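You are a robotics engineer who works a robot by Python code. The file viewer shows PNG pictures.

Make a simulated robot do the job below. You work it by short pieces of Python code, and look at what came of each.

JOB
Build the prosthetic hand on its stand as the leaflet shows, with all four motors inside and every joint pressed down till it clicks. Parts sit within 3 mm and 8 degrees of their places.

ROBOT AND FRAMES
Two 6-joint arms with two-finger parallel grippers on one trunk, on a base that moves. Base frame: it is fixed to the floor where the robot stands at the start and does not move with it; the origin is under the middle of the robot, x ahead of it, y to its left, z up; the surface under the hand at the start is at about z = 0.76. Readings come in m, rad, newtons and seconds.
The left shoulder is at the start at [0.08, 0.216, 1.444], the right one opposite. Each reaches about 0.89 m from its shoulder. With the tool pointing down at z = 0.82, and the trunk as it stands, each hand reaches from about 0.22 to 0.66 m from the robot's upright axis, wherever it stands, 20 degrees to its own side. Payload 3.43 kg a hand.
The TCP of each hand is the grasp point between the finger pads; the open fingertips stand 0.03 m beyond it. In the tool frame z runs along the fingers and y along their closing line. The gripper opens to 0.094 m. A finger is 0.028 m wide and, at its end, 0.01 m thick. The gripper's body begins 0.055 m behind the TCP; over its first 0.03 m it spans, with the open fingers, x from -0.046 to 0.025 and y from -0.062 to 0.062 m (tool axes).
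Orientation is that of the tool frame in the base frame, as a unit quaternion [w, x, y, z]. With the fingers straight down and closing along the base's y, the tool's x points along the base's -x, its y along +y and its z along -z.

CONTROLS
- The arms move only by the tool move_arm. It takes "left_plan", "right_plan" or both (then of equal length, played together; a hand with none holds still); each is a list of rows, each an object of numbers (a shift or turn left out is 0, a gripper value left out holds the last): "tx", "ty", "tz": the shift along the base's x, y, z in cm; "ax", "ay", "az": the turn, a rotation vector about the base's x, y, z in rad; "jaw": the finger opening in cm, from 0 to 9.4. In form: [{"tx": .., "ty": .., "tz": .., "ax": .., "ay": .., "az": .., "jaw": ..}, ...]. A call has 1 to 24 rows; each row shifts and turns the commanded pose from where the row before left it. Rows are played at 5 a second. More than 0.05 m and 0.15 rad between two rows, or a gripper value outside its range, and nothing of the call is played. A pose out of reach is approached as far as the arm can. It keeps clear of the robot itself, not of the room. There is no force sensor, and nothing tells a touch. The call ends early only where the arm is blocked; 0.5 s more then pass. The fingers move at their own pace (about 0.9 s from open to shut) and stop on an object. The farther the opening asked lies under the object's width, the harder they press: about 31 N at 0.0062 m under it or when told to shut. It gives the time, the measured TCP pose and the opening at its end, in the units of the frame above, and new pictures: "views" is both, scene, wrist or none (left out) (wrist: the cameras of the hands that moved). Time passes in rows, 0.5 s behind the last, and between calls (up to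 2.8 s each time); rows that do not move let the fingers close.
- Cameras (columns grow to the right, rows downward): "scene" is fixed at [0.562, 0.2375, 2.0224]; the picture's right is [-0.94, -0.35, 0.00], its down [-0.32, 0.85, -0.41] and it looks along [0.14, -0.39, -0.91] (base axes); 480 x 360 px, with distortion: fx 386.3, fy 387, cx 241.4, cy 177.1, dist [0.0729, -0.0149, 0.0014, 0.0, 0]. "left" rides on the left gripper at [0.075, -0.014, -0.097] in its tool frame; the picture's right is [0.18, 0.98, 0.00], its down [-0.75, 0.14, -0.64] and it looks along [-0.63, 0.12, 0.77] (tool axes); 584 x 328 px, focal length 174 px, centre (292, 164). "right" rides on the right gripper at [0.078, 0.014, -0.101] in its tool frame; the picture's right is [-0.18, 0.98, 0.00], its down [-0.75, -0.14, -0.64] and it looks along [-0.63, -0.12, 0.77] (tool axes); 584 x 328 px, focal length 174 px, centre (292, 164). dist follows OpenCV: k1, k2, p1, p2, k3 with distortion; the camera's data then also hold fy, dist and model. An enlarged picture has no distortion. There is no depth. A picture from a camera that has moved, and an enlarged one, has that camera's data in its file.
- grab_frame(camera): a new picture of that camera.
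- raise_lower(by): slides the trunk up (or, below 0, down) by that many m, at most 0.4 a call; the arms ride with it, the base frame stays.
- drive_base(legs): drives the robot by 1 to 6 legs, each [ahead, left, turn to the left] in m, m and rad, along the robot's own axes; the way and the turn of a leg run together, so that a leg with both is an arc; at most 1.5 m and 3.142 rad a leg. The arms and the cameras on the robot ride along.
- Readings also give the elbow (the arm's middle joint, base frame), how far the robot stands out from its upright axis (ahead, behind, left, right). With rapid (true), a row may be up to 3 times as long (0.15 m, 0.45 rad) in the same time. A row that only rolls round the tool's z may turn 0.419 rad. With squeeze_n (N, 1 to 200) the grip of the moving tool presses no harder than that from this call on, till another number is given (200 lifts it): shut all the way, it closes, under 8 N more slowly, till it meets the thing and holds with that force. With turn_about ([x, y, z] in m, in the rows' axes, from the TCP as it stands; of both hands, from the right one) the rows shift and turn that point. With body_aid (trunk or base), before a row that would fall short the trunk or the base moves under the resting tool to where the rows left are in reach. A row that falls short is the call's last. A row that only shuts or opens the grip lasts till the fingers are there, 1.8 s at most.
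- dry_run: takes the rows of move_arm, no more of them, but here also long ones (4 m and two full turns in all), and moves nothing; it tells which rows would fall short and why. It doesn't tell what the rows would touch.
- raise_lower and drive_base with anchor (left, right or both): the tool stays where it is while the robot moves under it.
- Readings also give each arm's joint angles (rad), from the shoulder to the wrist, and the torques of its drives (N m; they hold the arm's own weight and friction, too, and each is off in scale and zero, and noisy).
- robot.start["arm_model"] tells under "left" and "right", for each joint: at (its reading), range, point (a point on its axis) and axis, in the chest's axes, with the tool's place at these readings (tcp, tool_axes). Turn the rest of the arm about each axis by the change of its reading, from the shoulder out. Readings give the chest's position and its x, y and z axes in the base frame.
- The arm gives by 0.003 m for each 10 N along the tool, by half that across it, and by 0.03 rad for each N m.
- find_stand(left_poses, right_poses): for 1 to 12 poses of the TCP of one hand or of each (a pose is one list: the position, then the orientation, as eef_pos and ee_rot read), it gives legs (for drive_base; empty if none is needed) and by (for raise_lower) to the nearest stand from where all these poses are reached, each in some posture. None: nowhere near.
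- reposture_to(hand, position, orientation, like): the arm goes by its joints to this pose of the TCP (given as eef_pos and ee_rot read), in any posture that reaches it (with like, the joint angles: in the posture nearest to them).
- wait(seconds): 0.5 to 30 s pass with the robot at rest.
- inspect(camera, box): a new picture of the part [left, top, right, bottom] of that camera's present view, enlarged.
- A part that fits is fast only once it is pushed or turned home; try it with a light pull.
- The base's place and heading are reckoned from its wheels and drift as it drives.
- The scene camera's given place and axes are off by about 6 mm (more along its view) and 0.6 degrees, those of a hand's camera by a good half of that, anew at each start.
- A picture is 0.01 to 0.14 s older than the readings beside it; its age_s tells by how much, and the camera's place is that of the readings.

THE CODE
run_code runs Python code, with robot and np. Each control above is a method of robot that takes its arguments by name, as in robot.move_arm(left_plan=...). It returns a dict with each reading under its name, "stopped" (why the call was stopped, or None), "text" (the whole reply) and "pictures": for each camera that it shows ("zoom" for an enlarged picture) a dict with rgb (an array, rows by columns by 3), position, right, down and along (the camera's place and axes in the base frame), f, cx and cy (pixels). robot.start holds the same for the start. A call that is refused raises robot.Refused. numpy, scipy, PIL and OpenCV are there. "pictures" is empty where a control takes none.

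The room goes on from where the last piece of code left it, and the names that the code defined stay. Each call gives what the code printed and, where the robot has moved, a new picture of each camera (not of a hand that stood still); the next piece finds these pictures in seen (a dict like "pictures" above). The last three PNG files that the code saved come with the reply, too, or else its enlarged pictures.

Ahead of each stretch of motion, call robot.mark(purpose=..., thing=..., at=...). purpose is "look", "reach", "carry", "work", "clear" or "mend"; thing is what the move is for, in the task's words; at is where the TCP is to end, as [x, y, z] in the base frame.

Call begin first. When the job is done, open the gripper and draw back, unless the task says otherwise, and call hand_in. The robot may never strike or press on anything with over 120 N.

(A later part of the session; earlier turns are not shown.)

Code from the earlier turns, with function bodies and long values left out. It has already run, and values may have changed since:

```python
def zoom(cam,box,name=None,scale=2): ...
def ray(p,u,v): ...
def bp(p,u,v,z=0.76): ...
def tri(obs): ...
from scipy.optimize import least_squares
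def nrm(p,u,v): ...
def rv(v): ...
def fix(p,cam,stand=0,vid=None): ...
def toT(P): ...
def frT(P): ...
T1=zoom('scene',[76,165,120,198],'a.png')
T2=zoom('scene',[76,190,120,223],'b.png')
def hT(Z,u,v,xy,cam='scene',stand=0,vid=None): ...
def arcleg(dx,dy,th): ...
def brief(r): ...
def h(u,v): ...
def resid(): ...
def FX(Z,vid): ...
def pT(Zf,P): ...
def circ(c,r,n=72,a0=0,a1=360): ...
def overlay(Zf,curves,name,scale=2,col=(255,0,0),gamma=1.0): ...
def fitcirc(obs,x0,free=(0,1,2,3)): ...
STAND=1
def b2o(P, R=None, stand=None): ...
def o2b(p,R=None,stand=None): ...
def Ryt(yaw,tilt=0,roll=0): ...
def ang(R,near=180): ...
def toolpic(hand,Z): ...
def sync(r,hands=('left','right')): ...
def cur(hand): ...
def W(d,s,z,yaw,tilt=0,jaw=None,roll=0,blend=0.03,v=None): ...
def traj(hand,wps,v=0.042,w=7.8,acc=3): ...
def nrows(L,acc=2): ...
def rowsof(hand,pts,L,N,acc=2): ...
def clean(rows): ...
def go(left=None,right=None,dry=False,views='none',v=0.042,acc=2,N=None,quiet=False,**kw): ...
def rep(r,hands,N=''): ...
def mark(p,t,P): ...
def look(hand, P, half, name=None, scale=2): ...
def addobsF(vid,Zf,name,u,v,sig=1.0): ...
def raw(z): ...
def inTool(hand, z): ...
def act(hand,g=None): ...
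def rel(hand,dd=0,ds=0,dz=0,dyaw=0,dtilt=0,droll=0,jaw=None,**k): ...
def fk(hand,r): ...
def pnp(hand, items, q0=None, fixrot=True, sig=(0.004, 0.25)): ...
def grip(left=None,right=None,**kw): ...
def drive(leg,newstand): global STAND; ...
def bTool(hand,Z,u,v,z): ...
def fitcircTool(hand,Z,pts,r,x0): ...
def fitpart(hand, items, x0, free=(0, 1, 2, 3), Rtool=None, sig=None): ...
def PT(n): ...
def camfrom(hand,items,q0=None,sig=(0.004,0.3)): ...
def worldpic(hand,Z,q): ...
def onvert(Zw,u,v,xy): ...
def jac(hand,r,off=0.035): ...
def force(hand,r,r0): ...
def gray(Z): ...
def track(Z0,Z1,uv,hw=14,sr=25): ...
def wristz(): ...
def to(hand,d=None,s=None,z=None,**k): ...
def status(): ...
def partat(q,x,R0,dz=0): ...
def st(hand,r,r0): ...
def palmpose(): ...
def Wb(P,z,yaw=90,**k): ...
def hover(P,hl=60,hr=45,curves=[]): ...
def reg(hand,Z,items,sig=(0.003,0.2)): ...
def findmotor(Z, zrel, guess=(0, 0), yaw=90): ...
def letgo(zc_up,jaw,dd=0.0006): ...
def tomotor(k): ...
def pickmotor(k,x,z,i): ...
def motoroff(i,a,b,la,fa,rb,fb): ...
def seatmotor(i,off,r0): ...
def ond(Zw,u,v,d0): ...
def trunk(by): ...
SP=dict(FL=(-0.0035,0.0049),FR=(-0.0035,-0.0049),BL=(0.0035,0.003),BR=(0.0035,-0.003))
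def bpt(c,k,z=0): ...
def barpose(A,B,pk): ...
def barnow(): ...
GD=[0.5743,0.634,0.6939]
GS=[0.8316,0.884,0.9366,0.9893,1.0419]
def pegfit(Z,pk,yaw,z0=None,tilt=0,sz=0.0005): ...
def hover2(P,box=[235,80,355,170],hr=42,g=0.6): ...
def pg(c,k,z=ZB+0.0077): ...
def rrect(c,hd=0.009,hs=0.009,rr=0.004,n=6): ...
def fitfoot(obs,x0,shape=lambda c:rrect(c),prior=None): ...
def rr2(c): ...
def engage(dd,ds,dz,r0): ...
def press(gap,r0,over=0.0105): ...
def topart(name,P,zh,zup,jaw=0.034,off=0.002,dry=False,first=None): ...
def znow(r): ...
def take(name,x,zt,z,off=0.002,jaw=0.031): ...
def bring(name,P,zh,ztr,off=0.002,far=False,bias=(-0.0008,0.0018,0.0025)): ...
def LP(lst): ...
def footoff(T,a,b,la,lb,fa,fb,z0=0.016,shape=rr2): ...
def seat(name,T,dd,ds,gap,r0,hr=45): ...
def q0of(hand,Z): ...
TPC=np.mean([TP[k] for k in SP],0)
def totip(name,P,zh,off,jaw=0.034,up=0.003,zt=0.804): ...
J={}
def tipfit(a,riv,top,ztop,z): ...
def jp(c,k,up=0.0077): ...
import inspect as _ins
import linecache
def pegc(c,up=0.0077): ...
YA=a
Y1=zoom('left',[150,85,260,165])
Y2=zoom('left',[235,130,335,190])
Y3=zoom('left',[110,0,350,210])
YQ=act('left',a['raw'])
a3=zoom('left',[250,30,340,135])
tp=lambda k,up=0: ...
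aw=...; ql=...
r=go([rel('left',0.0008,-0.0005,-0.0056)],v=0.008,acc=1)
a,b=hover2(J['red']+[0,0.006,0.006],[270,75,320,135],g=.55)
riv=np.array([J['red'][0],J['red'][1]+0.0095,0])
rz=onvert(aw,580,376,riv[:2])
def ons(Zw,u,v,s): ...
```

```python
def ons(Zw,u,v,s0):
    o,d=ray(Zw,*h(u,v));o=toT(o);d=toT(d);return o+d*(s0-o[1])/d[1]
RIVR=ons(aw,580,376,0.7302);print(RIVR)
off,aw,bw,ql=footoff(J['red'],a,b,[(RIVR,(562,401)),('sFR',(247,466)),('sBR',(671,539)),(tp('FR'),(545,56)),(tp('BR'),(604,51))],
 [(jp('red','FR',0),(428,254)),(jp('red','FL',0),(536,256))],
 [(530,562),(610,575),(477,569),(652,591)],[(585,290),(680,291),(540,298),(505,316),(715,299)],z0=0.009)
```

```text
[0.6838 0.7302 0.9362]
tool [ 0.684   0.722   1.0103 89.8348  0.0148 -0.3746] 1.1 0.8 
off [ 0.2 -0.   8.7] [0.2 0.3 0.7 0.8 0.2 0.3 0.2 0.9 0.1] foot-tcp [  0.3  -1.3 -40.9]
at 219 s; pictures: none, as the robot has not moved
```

```python
r0=r;mark('work','red fingertip',[*J['red'][:2],1.003])
r=go([rel('left',0,-0.0002,-0.005)],v=0.006,acc=1,quiet=True);F=st('left',r,r0)
if F[2]<8:
    r,F=press(0.004,r0)
b=look('right',J['red']+[0,0.006,0.006],42);overlay(b,[],'b.png',gamma=.6);
a=zoom('left',[270,75,320,135]);a['raw']=a;overlay(a,[],'a.png',gamma=.55);
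```

```text
cmd [0.6854 0.7217 1.0085] read [0.6842 0.7202 1.01  ] F [-0.3  0.2  7.6] open 0.0176 [0.31, 9.02, 0.15, 6.8, 0.05, 0.16, 0.04]
cmd [0.6844 0.7217 0.9925] read [0.6829 0.7207 1.0041] F [-0.6  3.6 32. ] open 0.0176 [-1.67, 1.12, 0.21, -2.31, 0.76, 0.09, 0.09]
at 221 s; pictures: scene, left, b.png, a.png
```

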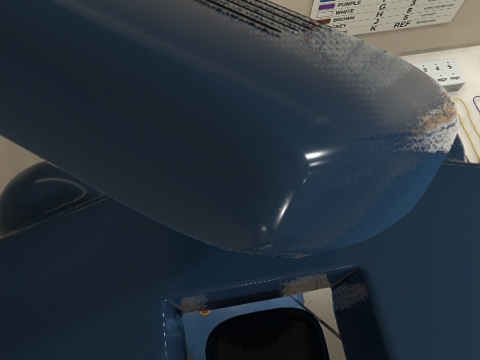

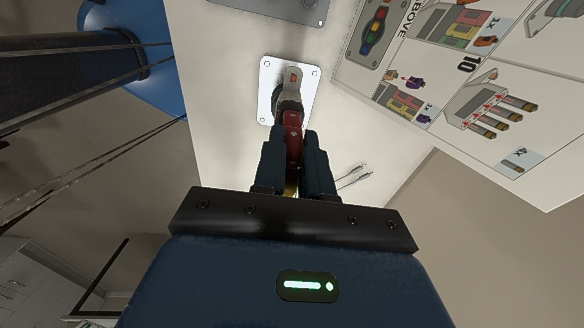

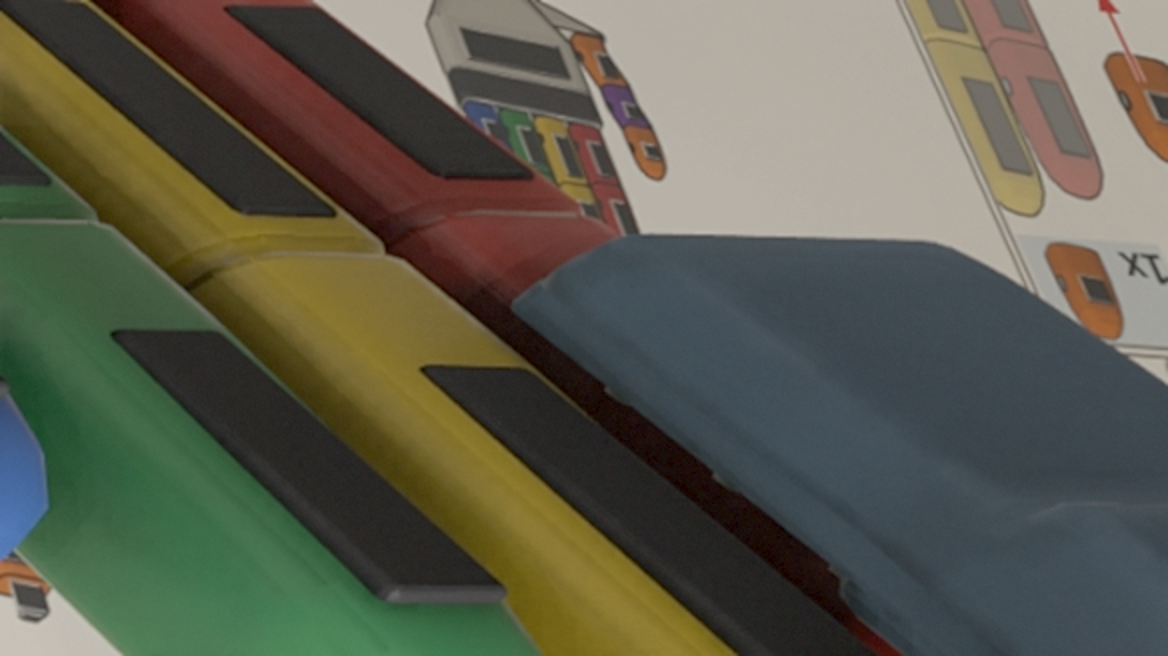

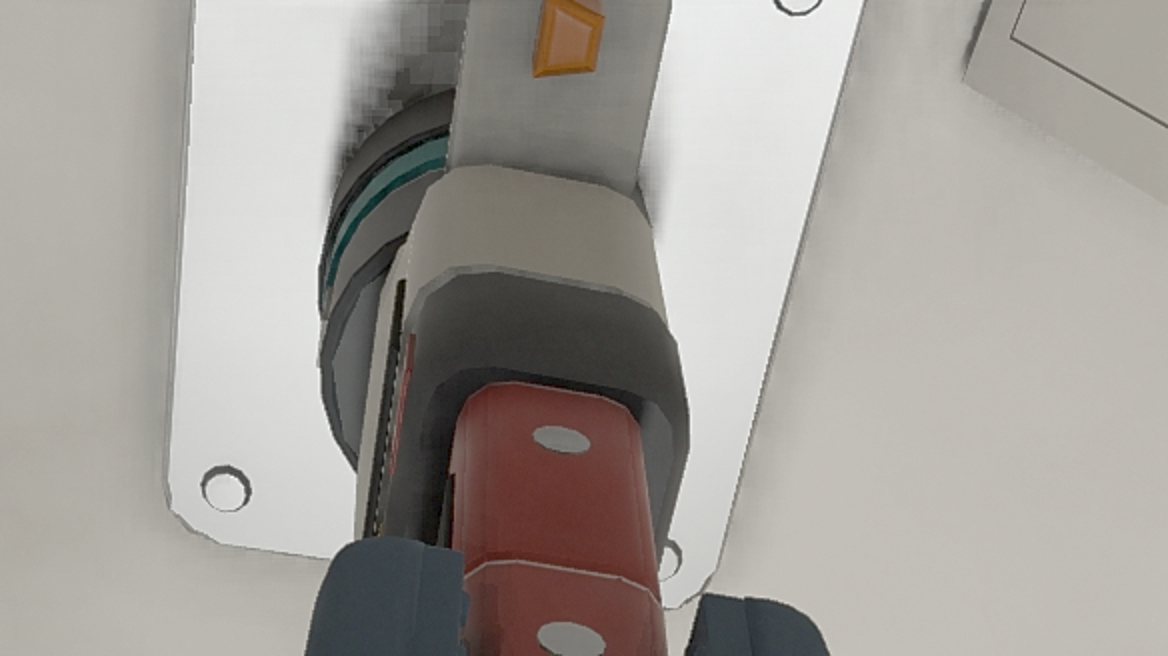

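```python
mark('clear','red fingertip',[0.685,0.722,1.003])
letgo(0.0102,0.031,0.0006)
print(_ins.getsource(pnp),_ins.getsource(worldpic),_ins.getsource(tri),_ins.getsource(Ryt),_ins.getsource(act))
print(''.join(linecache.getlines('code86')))
```

```text
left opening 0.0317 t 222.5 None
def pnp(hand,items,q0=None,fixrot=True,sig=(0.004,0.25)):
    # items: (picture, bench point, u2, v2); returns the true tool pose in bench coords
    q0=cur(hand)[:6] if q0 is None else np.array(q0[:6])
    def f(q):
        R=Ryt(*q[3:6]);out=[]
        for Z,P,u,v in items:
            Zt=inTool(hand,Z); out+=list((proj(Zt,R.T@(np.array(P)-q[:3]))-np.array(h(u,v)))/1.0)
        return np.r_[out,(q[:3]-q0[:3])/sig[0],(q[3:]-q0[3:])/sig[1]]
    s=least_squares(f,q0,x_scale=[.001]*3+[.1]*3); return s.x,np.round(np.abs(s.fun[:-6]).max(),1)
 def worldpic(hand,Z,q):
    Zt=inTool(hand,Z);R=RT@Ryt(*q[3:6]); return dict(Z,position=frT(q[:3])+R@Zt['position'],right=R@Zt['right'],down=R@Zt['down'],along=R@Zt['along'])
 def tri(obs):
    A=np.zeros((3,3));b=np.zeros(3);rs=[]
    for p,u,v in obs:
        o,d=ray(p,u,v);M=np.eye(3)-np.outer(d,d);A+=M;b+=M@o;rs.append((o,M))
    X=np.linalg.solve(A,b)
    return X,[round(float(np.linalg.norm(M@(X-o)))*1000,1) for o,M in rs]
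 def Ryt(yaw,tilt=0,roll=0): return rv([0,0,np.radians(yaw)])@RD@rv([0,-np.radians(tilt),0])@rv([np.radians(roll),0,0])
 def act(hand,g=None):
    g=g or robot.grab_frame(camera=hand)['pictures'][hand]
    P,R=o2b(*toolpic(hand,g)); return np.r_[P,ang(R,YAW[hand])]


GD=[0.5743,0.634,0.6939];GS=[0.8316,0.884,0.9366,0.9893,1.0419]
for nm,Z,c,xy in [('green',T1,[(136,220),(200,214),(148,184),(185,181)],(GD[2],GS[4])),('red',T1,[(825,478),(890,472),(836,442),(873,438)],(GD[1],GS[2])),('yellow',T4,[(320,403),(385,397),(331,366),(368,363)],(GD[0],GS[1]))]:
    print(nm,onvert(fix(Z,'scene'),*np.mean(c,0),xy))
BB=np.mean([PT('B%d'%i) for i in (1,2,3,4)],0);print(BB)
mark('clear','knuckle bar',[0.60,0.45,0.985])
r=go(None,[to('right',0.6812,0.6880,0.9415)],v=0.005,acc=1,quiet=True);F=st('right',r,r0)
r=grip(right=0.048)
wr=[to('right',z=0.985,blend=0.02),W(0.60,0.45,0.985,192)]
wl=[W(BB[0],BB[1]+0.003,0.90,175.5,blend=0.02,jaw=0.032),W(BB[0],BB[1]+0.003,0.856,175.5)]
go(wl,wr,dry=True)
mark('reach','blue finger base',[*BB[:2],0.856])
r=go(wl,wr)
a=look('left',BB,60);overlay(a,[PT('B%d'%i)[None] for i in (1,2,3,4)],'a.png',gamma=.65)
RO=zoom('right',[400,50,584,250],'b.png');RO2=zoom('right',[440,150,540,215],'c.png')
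at 223 s; pictures: scene, left
```

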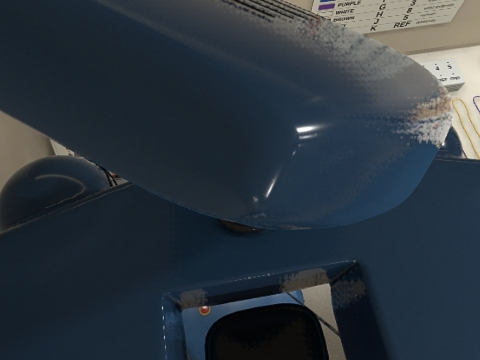

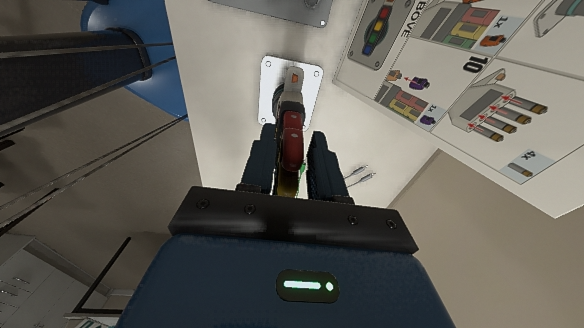

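```python
def slot(i,j,sd,ss,hd=0.0138,hs=0.0137): return np.array([GD[i]+sd*hd,GS[j]+ss*hs,0.767])
it=[(YA,slot(2,3,-1,1),461,119),(YA,slot(2,3,1,1),729,165),(YA,slot(2,3,-1,-1),430,357),
    (Y1,slot(1,3,-1,1),724,85),(Y1,slot(1,3,1,1),948,125),(Y1,slot(1,3,1,-1),941,314),(Y1,slot(1,3,-1,-1),738,288),
    (Y1,slot(1,2,-1,1),750,439),(Y1,slot(1,2,1,1),938,466)]
qY,e=pnp('left',it,YQ,sig=(0.003,0.2));print(qY,e)
Y1w=worldpic('left',Y1,qY);Y2w=worldpic('left',Y2,qY);Y3w=worldpic('left',Y3,qY)
def onz(Zw,u,v,z0):
    o,d=ray(Zw,*h(u,v));o=toT(o);d=toT(d);return o+d*(z0-o[2])/d[2]
for nm,p in [('purple slot FL',(321,375)),('BL',(524,405)),('BR',(550,552)),('slot03 BL',(456,38)),('FR',(275,209))]: print(nm,onz(Y1w,*p,0.767))
print('orange slot BL',onz(Y2w,699,209,0.767))
T1f=fix(T1,'scene');T2f=fix(T2,'scene')
for k,p,q in [('FL',(534,394),(782,153)),('FR',(523,464),(846,147)),('BL',(600,418),(794,119)),('BR',(593,459),(831,115))]:
    X,e=tri([(Y2w,*h(*p)),(T1f,*h(*q))]);print('orange',k,toT(X),e,ond(Y2w,*p,GD[2]+SP[k][0]))
for k,p,q in [('FL',(298,528),(831,324)),('FR',(316,586),(896,318)),('BL',(355,548),(843,290)),('BR',(367,583),(880,286))]:
    X,e=tri([(Y1w,*h(*p)),(T2f,*h(*q))]);print('purple',k,toT(X),e,ond(Y1w,*p,GD[0]+SP[k][0]))
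overlay(T1f,[],'a.png',gamma=.7);overlay(T2f,[],'b.png',gamma=.7)
Lf=zoom('left',[330,0,470,130]);overlay(Lf,[],'c.png',gamma=.8);
```

```text
[ 0.6953  0.9935  0.848  89.7995 -0.159  -0.0616] 1.7
purple slot FL [0.5599 0.9505 0.767 ]
BL [0.5879 0.9505 0.767 ]
BR [0.5877 0.9235 0.767 ]
slot03 BL [0.588 1.003 0.767]
FR [0.5601 0.9758 0.767 ]
orange slot BL [0.7078 0.9502 0.767 ]
orange FL [0.6909 0.9489 0.8032] [0.9, 0.9] [0.6904 0.9461 0.7992]
orange FR [0.6909 0.9389 0.8028] [0.6, 0.6] [0.6904 0.9385 0.8019]
orange BL [0.6976 0.9468 0.8027] [0.3, 0.3] [0.6974 0.9464 0.802 ]
orange BR [0.6976 0.941  0.8026] [0.1, 0.1] [0.6974 0.942  0.8036]
purple FL [0.5716 0.9461 0.7973] [0.8, 0.8] [0.5708 0.9464 0.7969]
purple FR [0.5712 0.9362 0.797 ] [0.7, 0.7] [0.5708 0.9368 0.797 ]
purple BL [0.5775 0.944  0.7967] [0.3, 0.3] [0.5778 0.9449 0.7975]
purple BR [0.5775 0.9382 0.7966] [0.1, 0.1] [0.5778 0.9387 0.7972]
at 223 s; pictures: a.png, b.png, c.png
```

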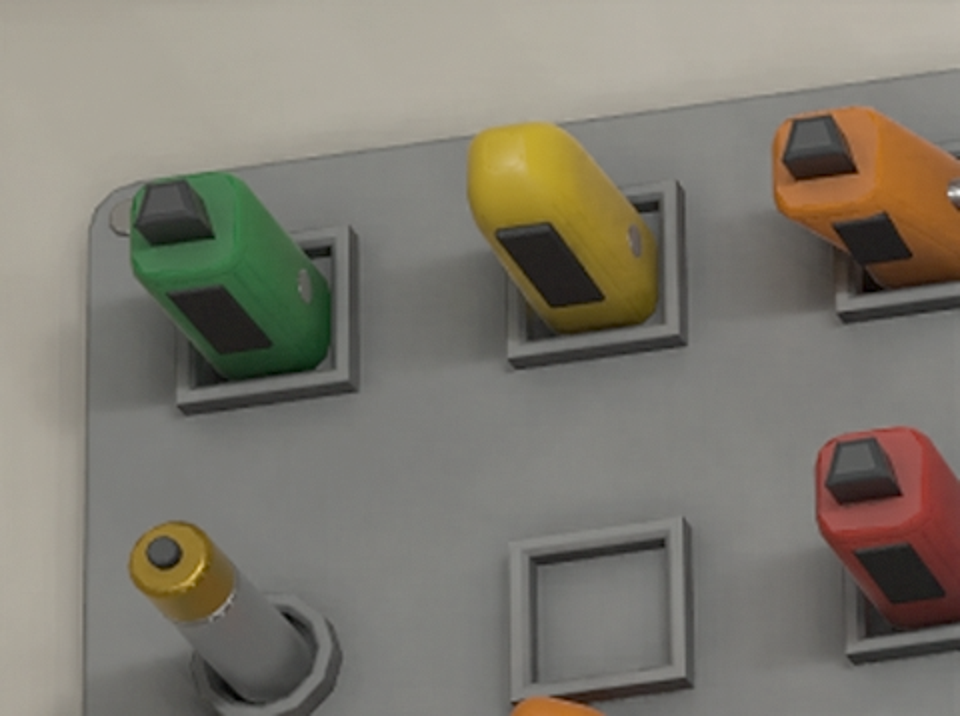

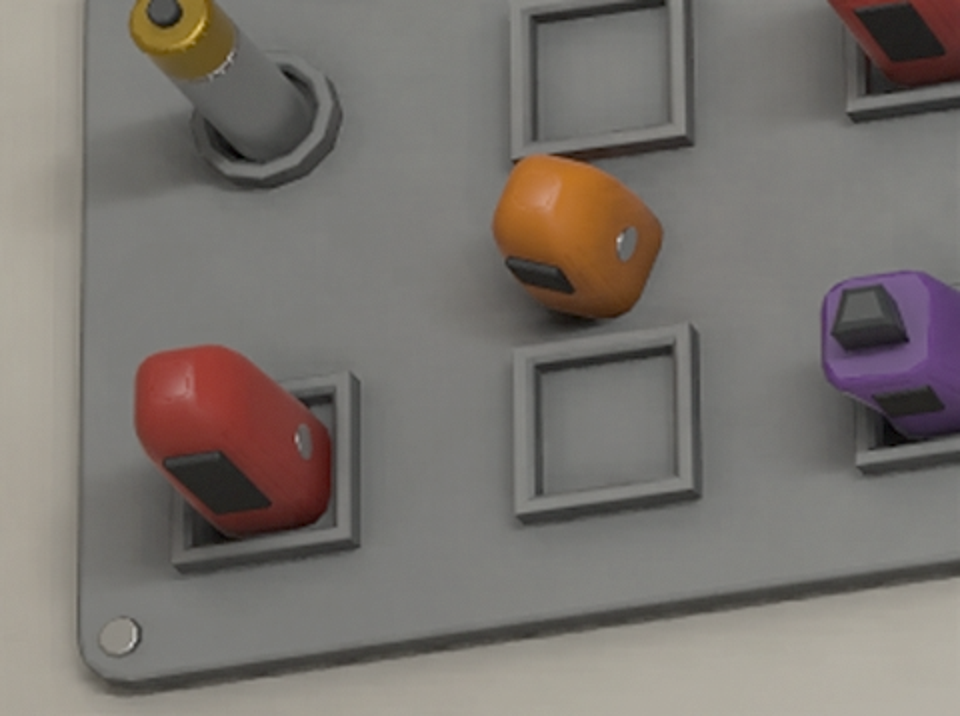

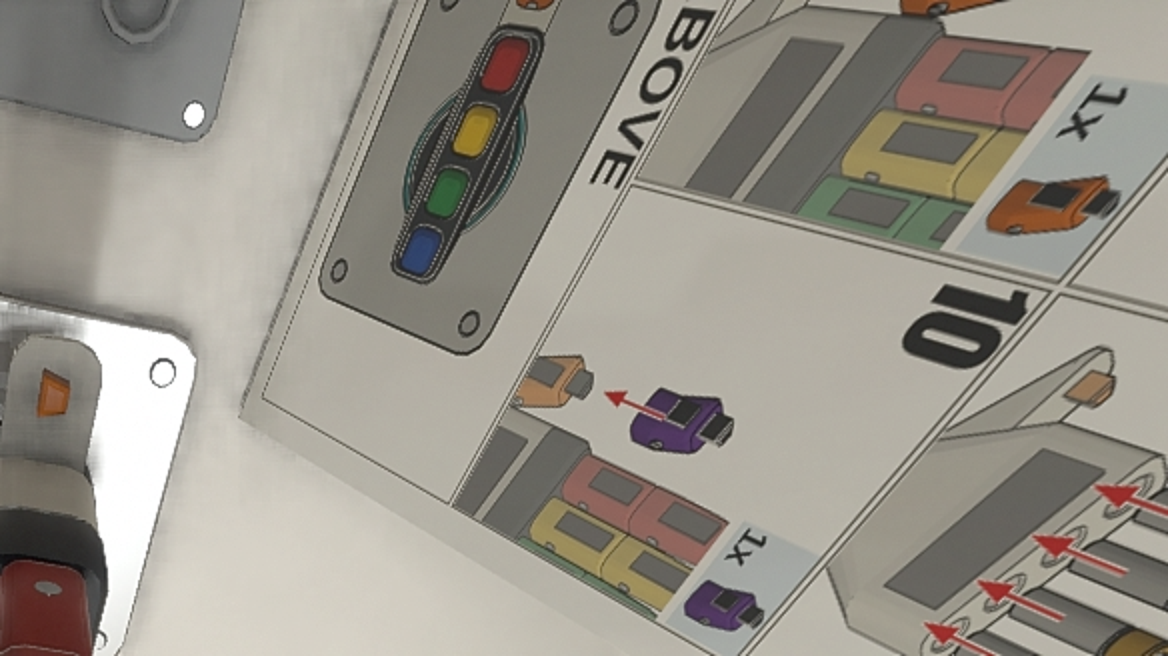

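```python
g=robot.grab_frame(camera='right')['pictures']['right'];print('right cam',toT(fix(g,'right',STAND)['position']),cur('right'))
b=look('right',TPC+[0,0.0,0.02],45);overlay(b,[rr2(np.array([0.6839,0.7473,0.8577])),rr2(np.array([0.6839,0.7546,0.8897])),rr2(np.array([0.6839,0.7591,0.9157]))],'b.png',gamma=.6)
ql=act('left');print(ql)
def boxpts(q,x0,x1,y0,y1,z):
    R=Ryt(*q[3:6]);c=[(x0,y0),(x1,y0),(x1,y1),(x0,y1),(x0,y0)];out=[]
    for (xa,ya),(xb,yb) in zip(c[:-1],c[1:]):
        for t in np.linspace(0,1,40): out.append(q[:3]+R@np.array([xa+(xb-xa)*t,ya+(yb-ya)*t,z]))
    return np.array(out)
G2=look('right',ql[:3]+[0,0,0.08],170);overlay(G2,[boxpts(ql,-0.046,0.025,-0.062,0.062,-0.055),boxpts(ql,-0.046,0.025,-0.062,0.062,-0.085)],'a.png',gamma=.55)
overlay(dict(g,**{}),[],'c.png',gamma=.6);
```

```text
right cam [0.525 0.447 1.102] [  0.6     0.45    1.003 192.      0.      0.      0.048]
[ 0.6802  0.7207  1.0004 89.8494 -0.2669 -0.2922]
at 223 s; pictures: b.png, a.png, c.png
```

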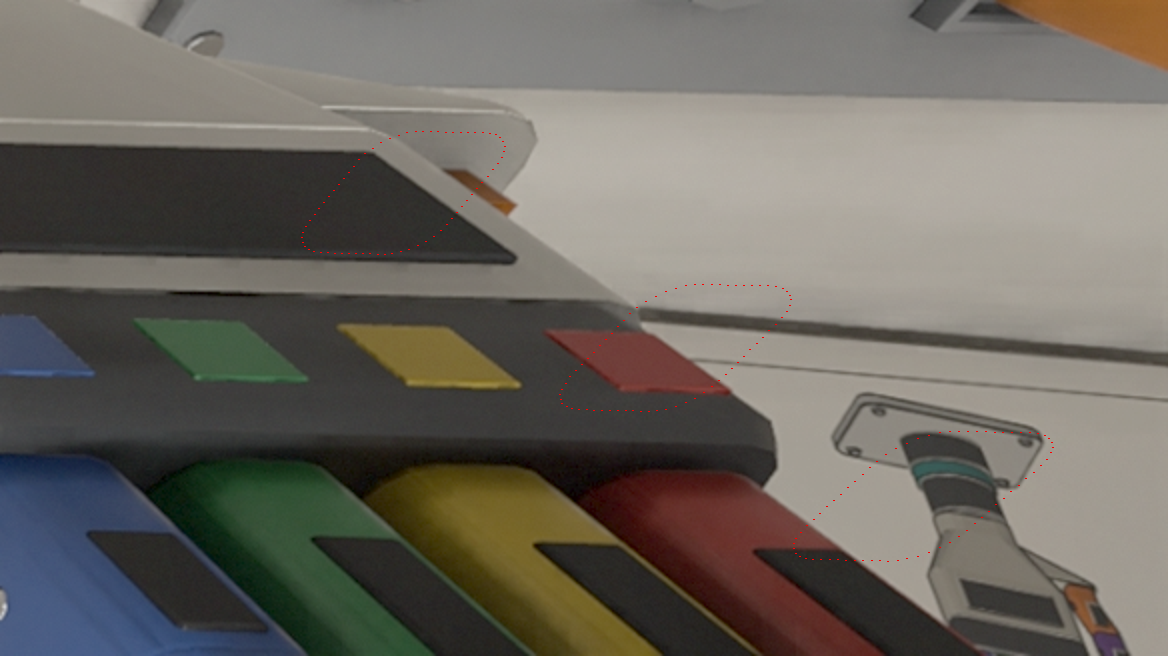

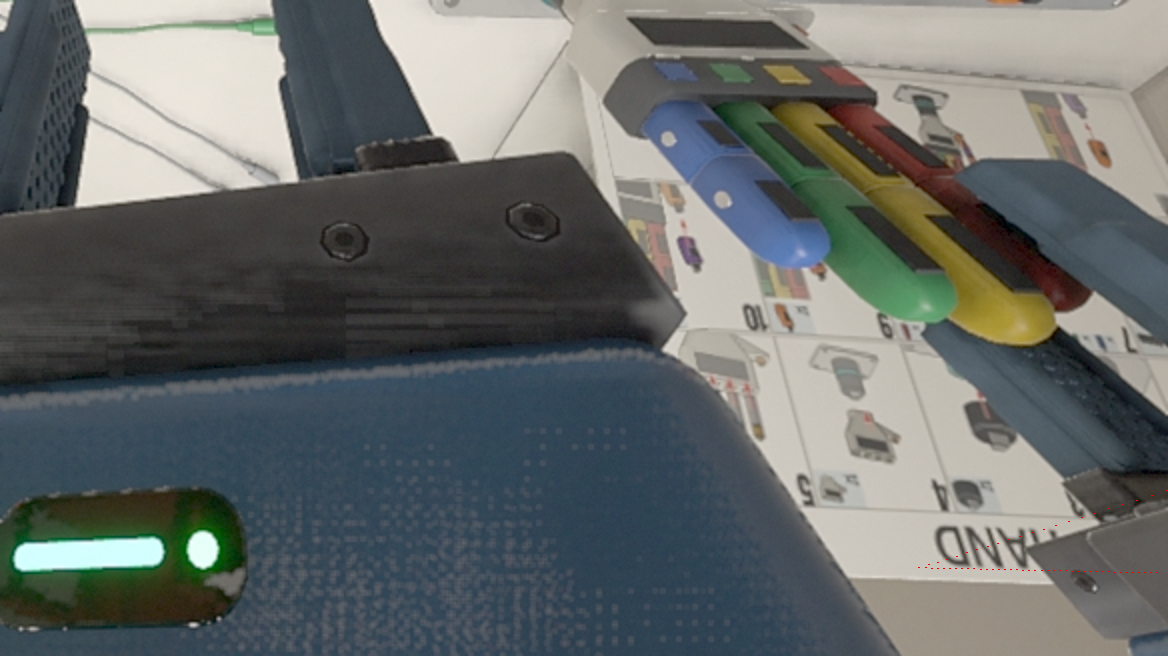

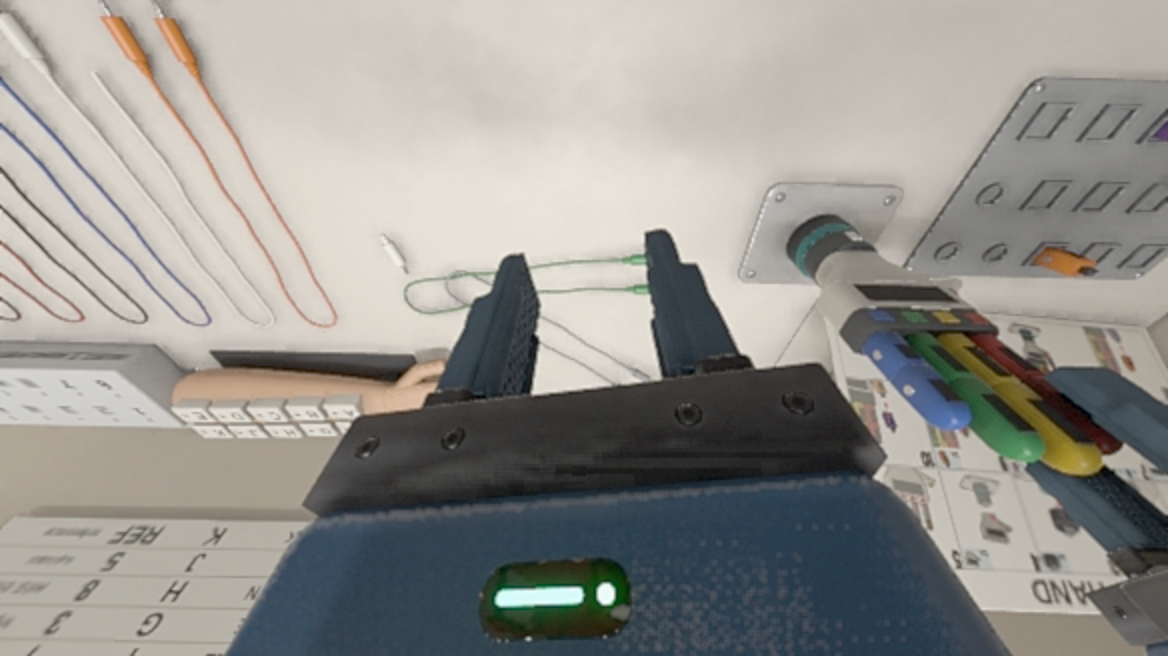

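```python
print(Ryt(90,28).round(2))
def tcpfor(foot,tilt,ds=0.005,hz=0.0145):
    t=np.radians(tilt);return np.array([foot[0],foot[1]+ds+0.03*np.sin(t),foot[2]+hz+0.03*np.cos(t)])
FO=np.array([0.6941,0.9366,0.763]);HO=np.array([0.6839,0.7473,0.8577])
FP=np.array([0.5745,0.9366,0.763]);HP=np.array([0.6839,0.7546,0.8897])
c=cur('left');print(c)
for tl in (28,):
    P=tcpfor(FO,tl);Q=tcpfor(HO,tl);print(P,Q)
    go([W(c[0],0.775,c[2]+0.003,90,jaw=0.034,blend=0.03),W(P[0],P[1],P[2]+0.085,90,tl,blend=0.03),W(*P,90,tl)],dry=True)
    go([W(c[0],0.80,c[2]+0.003,90,jaw=0.034,blend=0.03),W(Q[0],Q[1]+0.04,Q[2]+0.02,90,tl,blend=0.01),W(Q[0],Q[1],Q[2]-0.012,90,tl)],dry=True)
```

```text
[[ 0.    1.   -0.  ]
 [ 0.88 -0.   -0.47]
 [-0.47  0.   -0.88]]
[ 0.685   0.7217  1.0027 90.      0.      0.      0.031 ]
[0.6941 0.9557 0.804 ] [0.6839 0.7664 0.8987]
11 rows; left hand would fall short: row 10, 11 (row 10: the arm is stretched; short by 0.029 m and 0.0 rad; the last pose is in reach with the trunk moved by -0.15 m; with body_aid the robot looks for a place from which the rows are in reach)
8 rows; every row is in reach
at 223 s; pictures: scene
```

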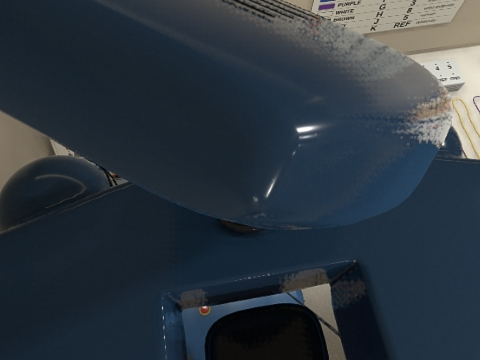

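```python
TL=28;P=tcpfor(FO,TL)
mark('reach','orange thumb base',[P[0],P[1],P[2]+0.045])
c=cur('left')
wl=[W(c[0],0.78,c[2]+0.002,90,jaw=0.034,blend=0.03),W(P[0]-0.0005,P[1]-0.001,P[2]+0.107,90,TL)]
d=go(wl,dry=True)
if 'every row' in d['text']:
    r=go(wl);r=trunk(-0.06);print(cur('left'),cur('right'),act('left'))
    go([rel('left',0,0,-0.047)],dry=True)
    a=look('left',FO+[0,0.005,0.02],50);overlay(a,[],'a.png',gamma=.55)
    b=look('right',TPC+[0,0.0,0.02],45);overlay(b,[],'b.png',gamma=.6)
```

```text
9 rows; every row is in reach
left 9 t 224.9 at [0.6917 0.954  0.9095] [90.  27.9 -0.1] err mm [-1.9 -0.7 -1.5] open 0.0337 chest z 1.4765 
   q [0.517, 0.478, 0.0, 0.953, 0.422, -1.677, -2.105] tq [-0.31, 13.47, 0.7, 9.37, 0.33, -0.16, 0.07]
None 1.4765 1.4156
left  t 226.2 at [0.6926 0.9544 0.8482] [90.  27.9 -0.1] err mm [-1.  -0.3 -2.8] open 0.0337 chest z 1.4156 
   q [0.517, 0.48, 0.0, 0.949, 0.421, -1.676, -2.105] tq [-0.7, 14.39, 0.1, 9.04, 0.26, -0.09, -0.04]
right  t 226.2 at [0.6024 0.4492 0.9445] [191.7   0.    0. ] err mm [ 2.4 -0.8  1.5] open 0.0475 chest z 1.4156 
   q [-0.234, 0.04, 0.0, 1.944, 0.0, -1.983, 0.038] tq [-0.28, 7.5, -0.39, 6.88, -0.07, -0.01, 0.08]
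[ 0.6936  0.9547  0.851  90.     28.     -0.      0.034 ] [  0.6     0.45    0.943 192.      0.      0.      0.048] [ 0.6917  0.9541  0.8499 89.9138 28.0477 -0.2613]
3 rows; every row is in reach
at 226 s; pictures: scene, right, left, a.png, b.png
```

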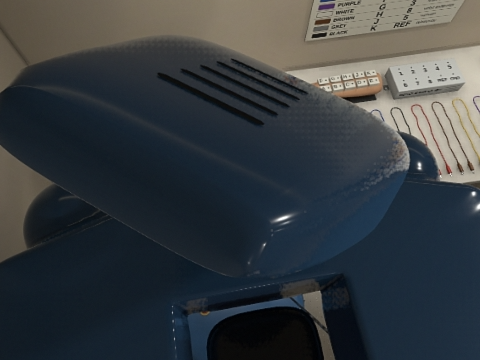

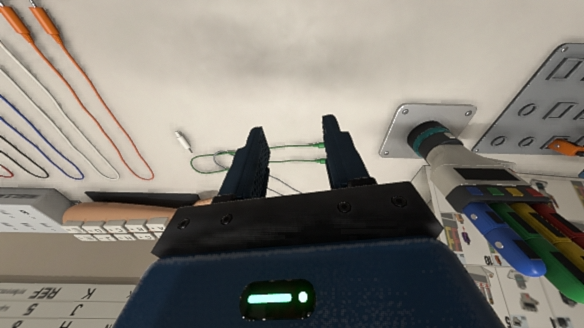

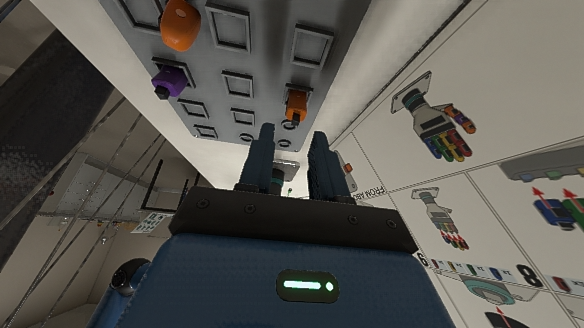

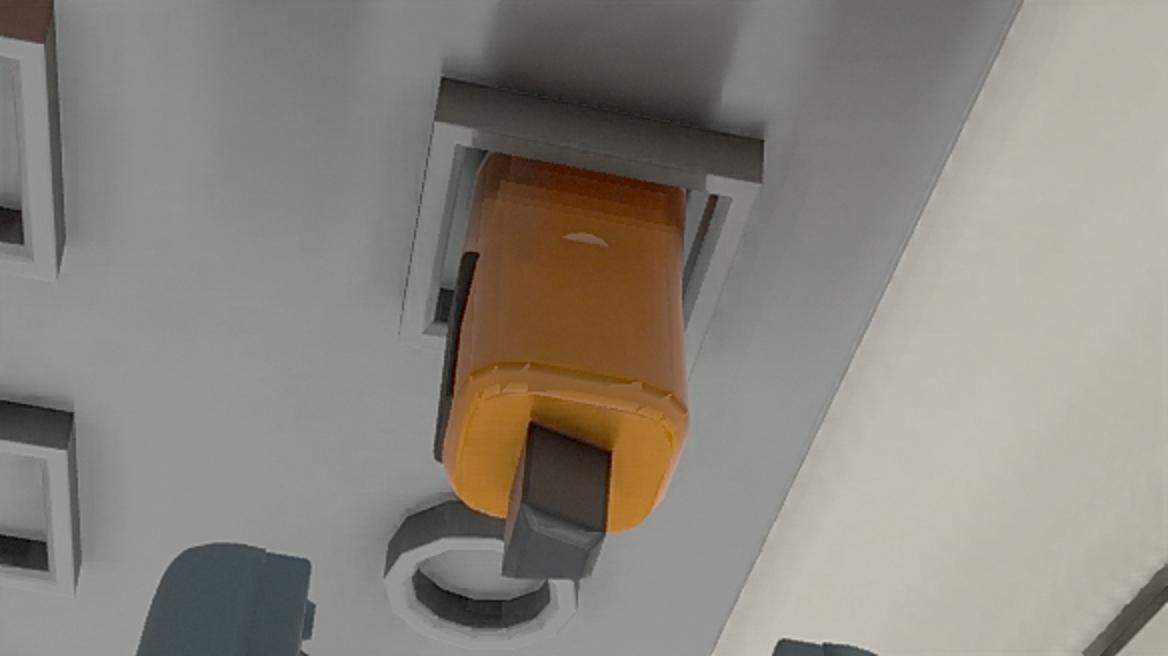

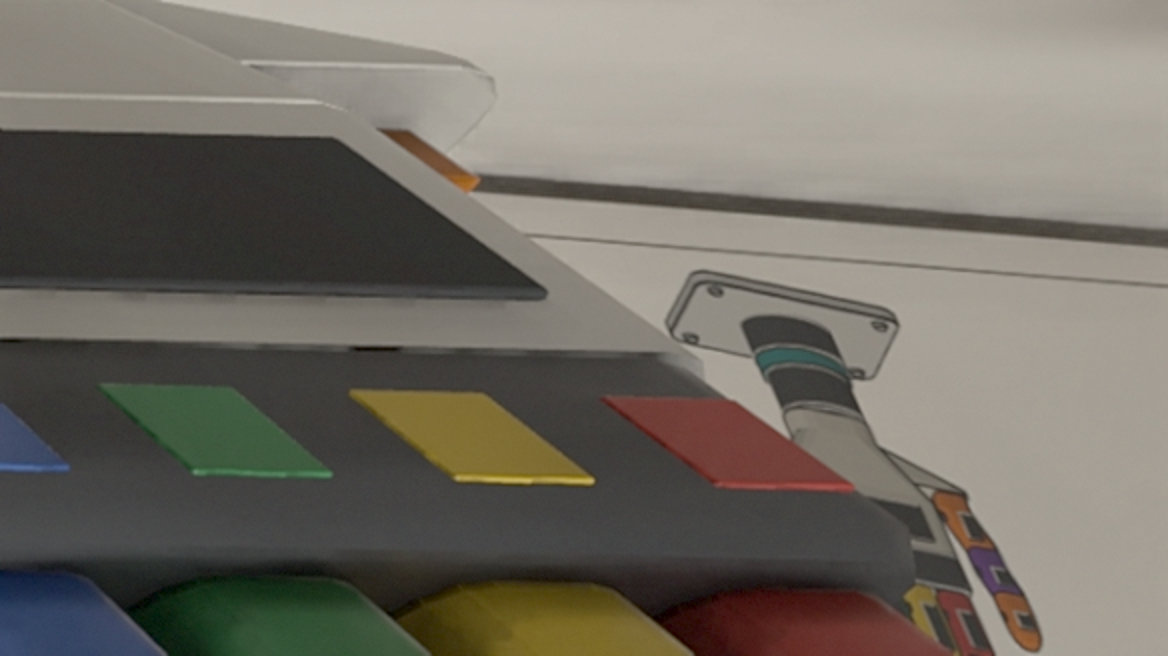

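```python
O1=zoom('left',[140,0,340,130]);overlay(O1,[],'a.png',gamma=.55)
O2=zoom('left',[135,0,235,105]);overlay(O2,[],'b.png',gamma=.55);OA=a
```

```text
at 226 s; pictures: a.png, b.png
```

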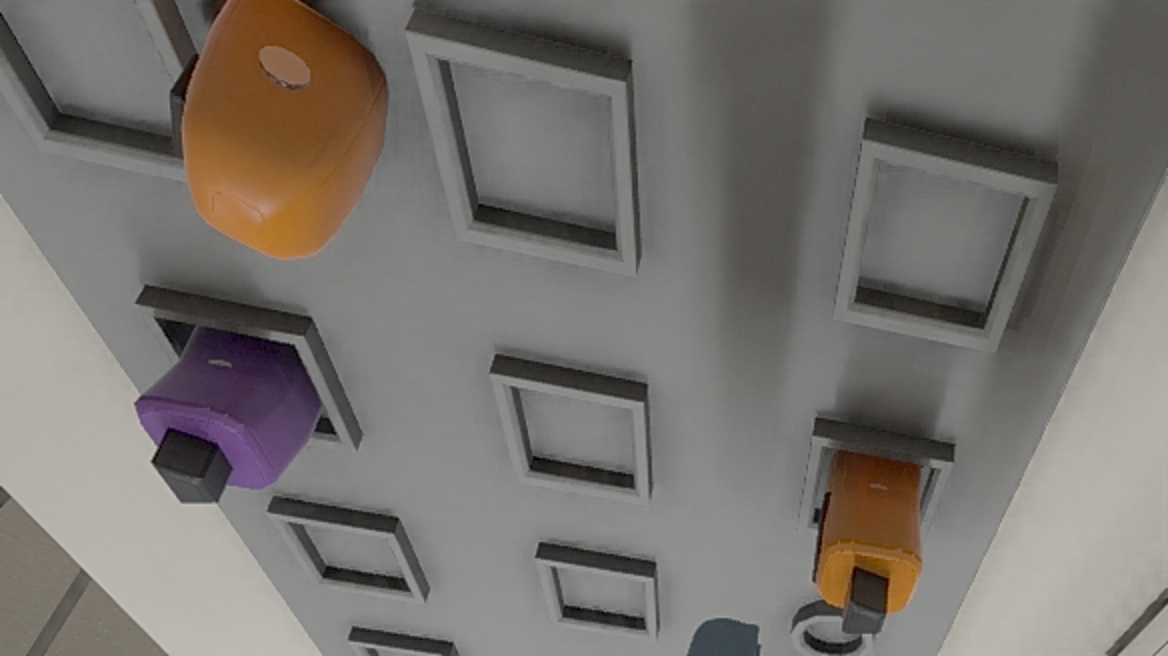

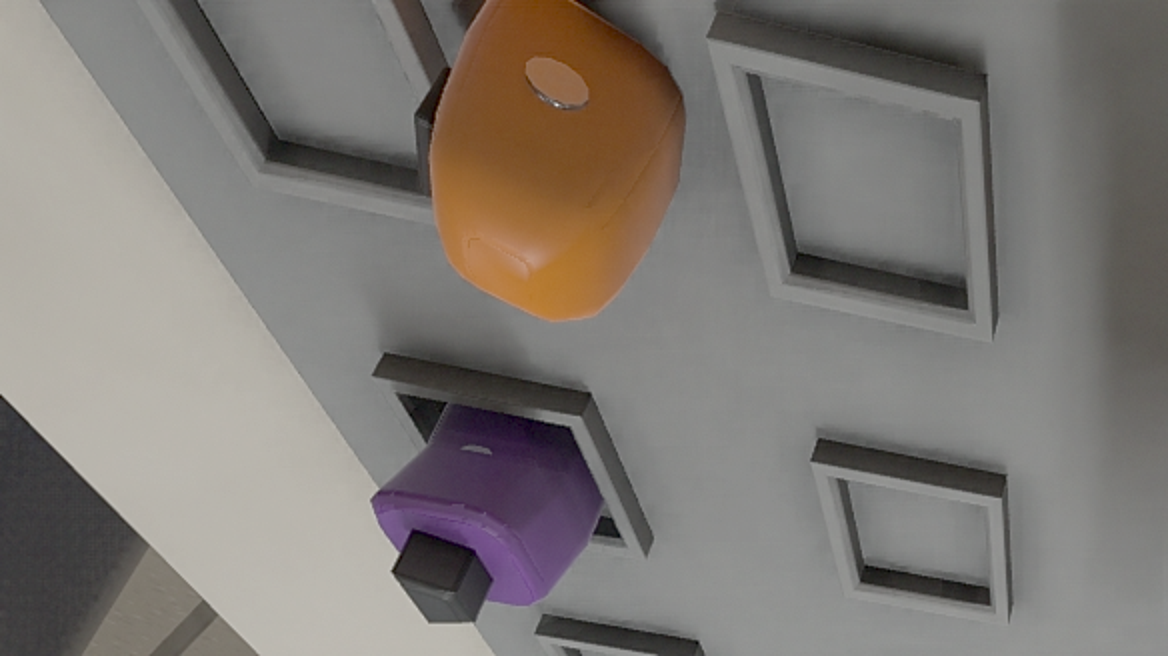

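```python
it=[(OA,slot(2,2,-1,1),434,121),(OA,slot(2,2,1,1),762,184),(OA,slot(2,2,-1,-1),399,337),
    (O1,slot(2,3,-1,1),863,139),(O1,slot(2,3,1,1),1056,185),(O1,slot(2,3,1,-1),994,352),(O1,slot(2,3,-1,-1),836,318),
    (O2,slot(1,3,-1,1),707,38),(O2,slot(1,3,1,1),980,102),(O2,slot(1,3,1,-1),992,341),(O2,slot(1,3,-1,-1),772,297),
    (O2,slot(1,2,-1,1),811,461),(O2,slot(1,2,1,1),1002,499),(O2,slot(0,2,-1,1),372,376),(O2,slot(0,2,1,1),582,416),(O2,slot(0,2,1,-1),646,557)]
qO,e=pnp('left',it,act('left',OA['raw']),sig=(0.003,0.2));print(qO,e,cur('left'))
OAw=worldpic('left',OA,qO);O2w=worldpic('left',O2,qO)
def fitpeg(obs,x0):
    def f(x):
        Q=rv([0,0,np.radians(x[3])]);return np.r_[sum([list(pT(Zw,x[:3]+Q@np.array([*SP[k[:2]],0 if len(k)==2 else -0.0077]))-np.array(h(*p))) for Zw,k,p in obs],[]),(x[3]-x0[3])/5]
    s=least_squares(f,x0,x_scale=[.001,.001,.001,1]);return s.x,np.round(np.abs(s.fun).max(),1)
obs=[(OAw,'FL0',(530,421)),(OAw,'BL0',(611,451)),(OAw,'FL',(521,499)),(OAw,'BL',(608,532)),(OAw,'FR',(502,575)),(OAw,'BR',(592,577))]+[(Y2w,k,p) for k,p in [('FL0',(540,347)),('BL0',(602,370)),('FL',(534,394)),('FR',(523,464)),('BL',(600,418)),('BR',(593,459))]]+[(T1f,k,p) for k,p in [('FL',(782,153)),('FR',(846,147)),('BL',(794,119)),('BR',(831,115))]]
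xo,e=fitpeg(obs,[0.6942,0.9439,0.8028,0]);print('orange peg',xo,e)
obs=[(O2w,k,p) for k,p in [('FL0',(415,531)),('BL0',(474,551)),('FL',(393,572)),('BL',(458,592)),('FR',(423,622)),('BR',(476,620))]]+[(Y1w,k,p) for k,p in [('FL',(298,528)),('FR',(316,586)),('BL',(355,548)),('BR',(367,583))]]+[(T2f,k,p) for k,p in [('FL',(831,324)),('FR',(896,318)),('BL',(843,290)),('BR',(880,286))]]
xp,e=fitpeg(obs,[0.5745,0.9411,0.7969,0]);print('purple peg',xp,e)
overlay(OAw,[rr2(FO),rr2(xo[:3]-[0,0,0.0077]),rr2(xo[:3]-[0,0.0003,0.009])],'a.png',gamma=.55)
for nm,o in [('rivet',[(O2w,(557,82)),(Y1w,(591,112))]),('top',[(O2w,(498,266)),(Y1w,(512,226))])]:
    X,e=tri([(Z,*h(*p)) for Z,p in o]);print(nm,toT(X),e)
```

```text
[ 0.6919  0.9579  0.8478 90.1769 28.309  -0.3987] 2.0 [ 0.6936  0.9547  0.851  90.     28.     -0.      0.034 ]
orange peg [0.694  0.944  0.8023 0.586 ] 5.4
purple peg [ 0.5743  0.9412  0.7966 -1.9055] 4.5
rivet [0.6059 0.9993 0.7734] [0.1, 0.1]
top [0.6029 0.992  0.7919] [0.1, 0.1]
at 226 s; pictures: a.png
```

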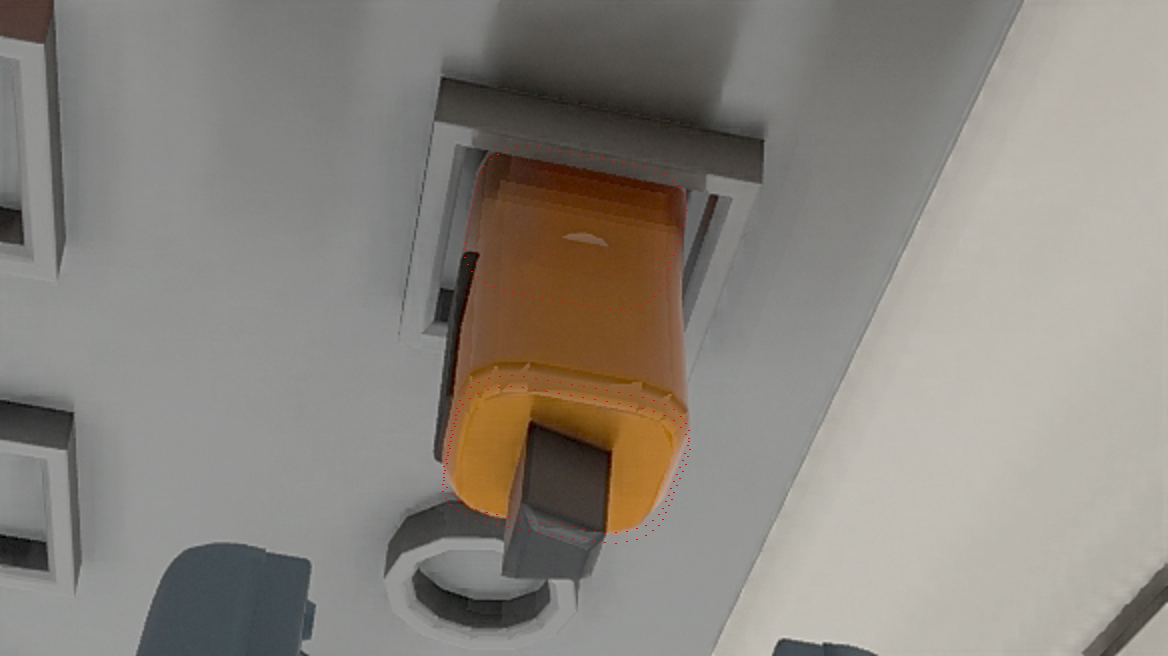

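```python
mark('reach','orange thumb base',P)
r=go([rel('left',0.0009,-0.0008,-0.0428,jaw=0.031)],v=0.02,quiet=True)
pre=zoom('left',[240,90,345,175]);pre['raw']=pre
r=grip(left=0);rep(r,['left'])
H=zoom('left',[240,90,345,175]);H['raw']=H;overlay(H,[],'c.png',gamma=.5);overlay(pre,[],'a.png',gamma=.5);
```

```text
left opening 0.0182 t 228.5 None
left  t 228.5 at [0.6952 0.9551 0.807 ] [89.9 28.1  0. ] err mm [ 0.7  1.2 -1.2] open 0.0182 chest z 1.4156 
   q [0.513, 0.569, 0.0, 0.653, 0.422, -1.487, -2.187] tq [0.21, 14.38, -0.32, 7.49, 0.39, -0.34, -0.04]
at 229 s; pictures: scene, left, c.png, a.png
```

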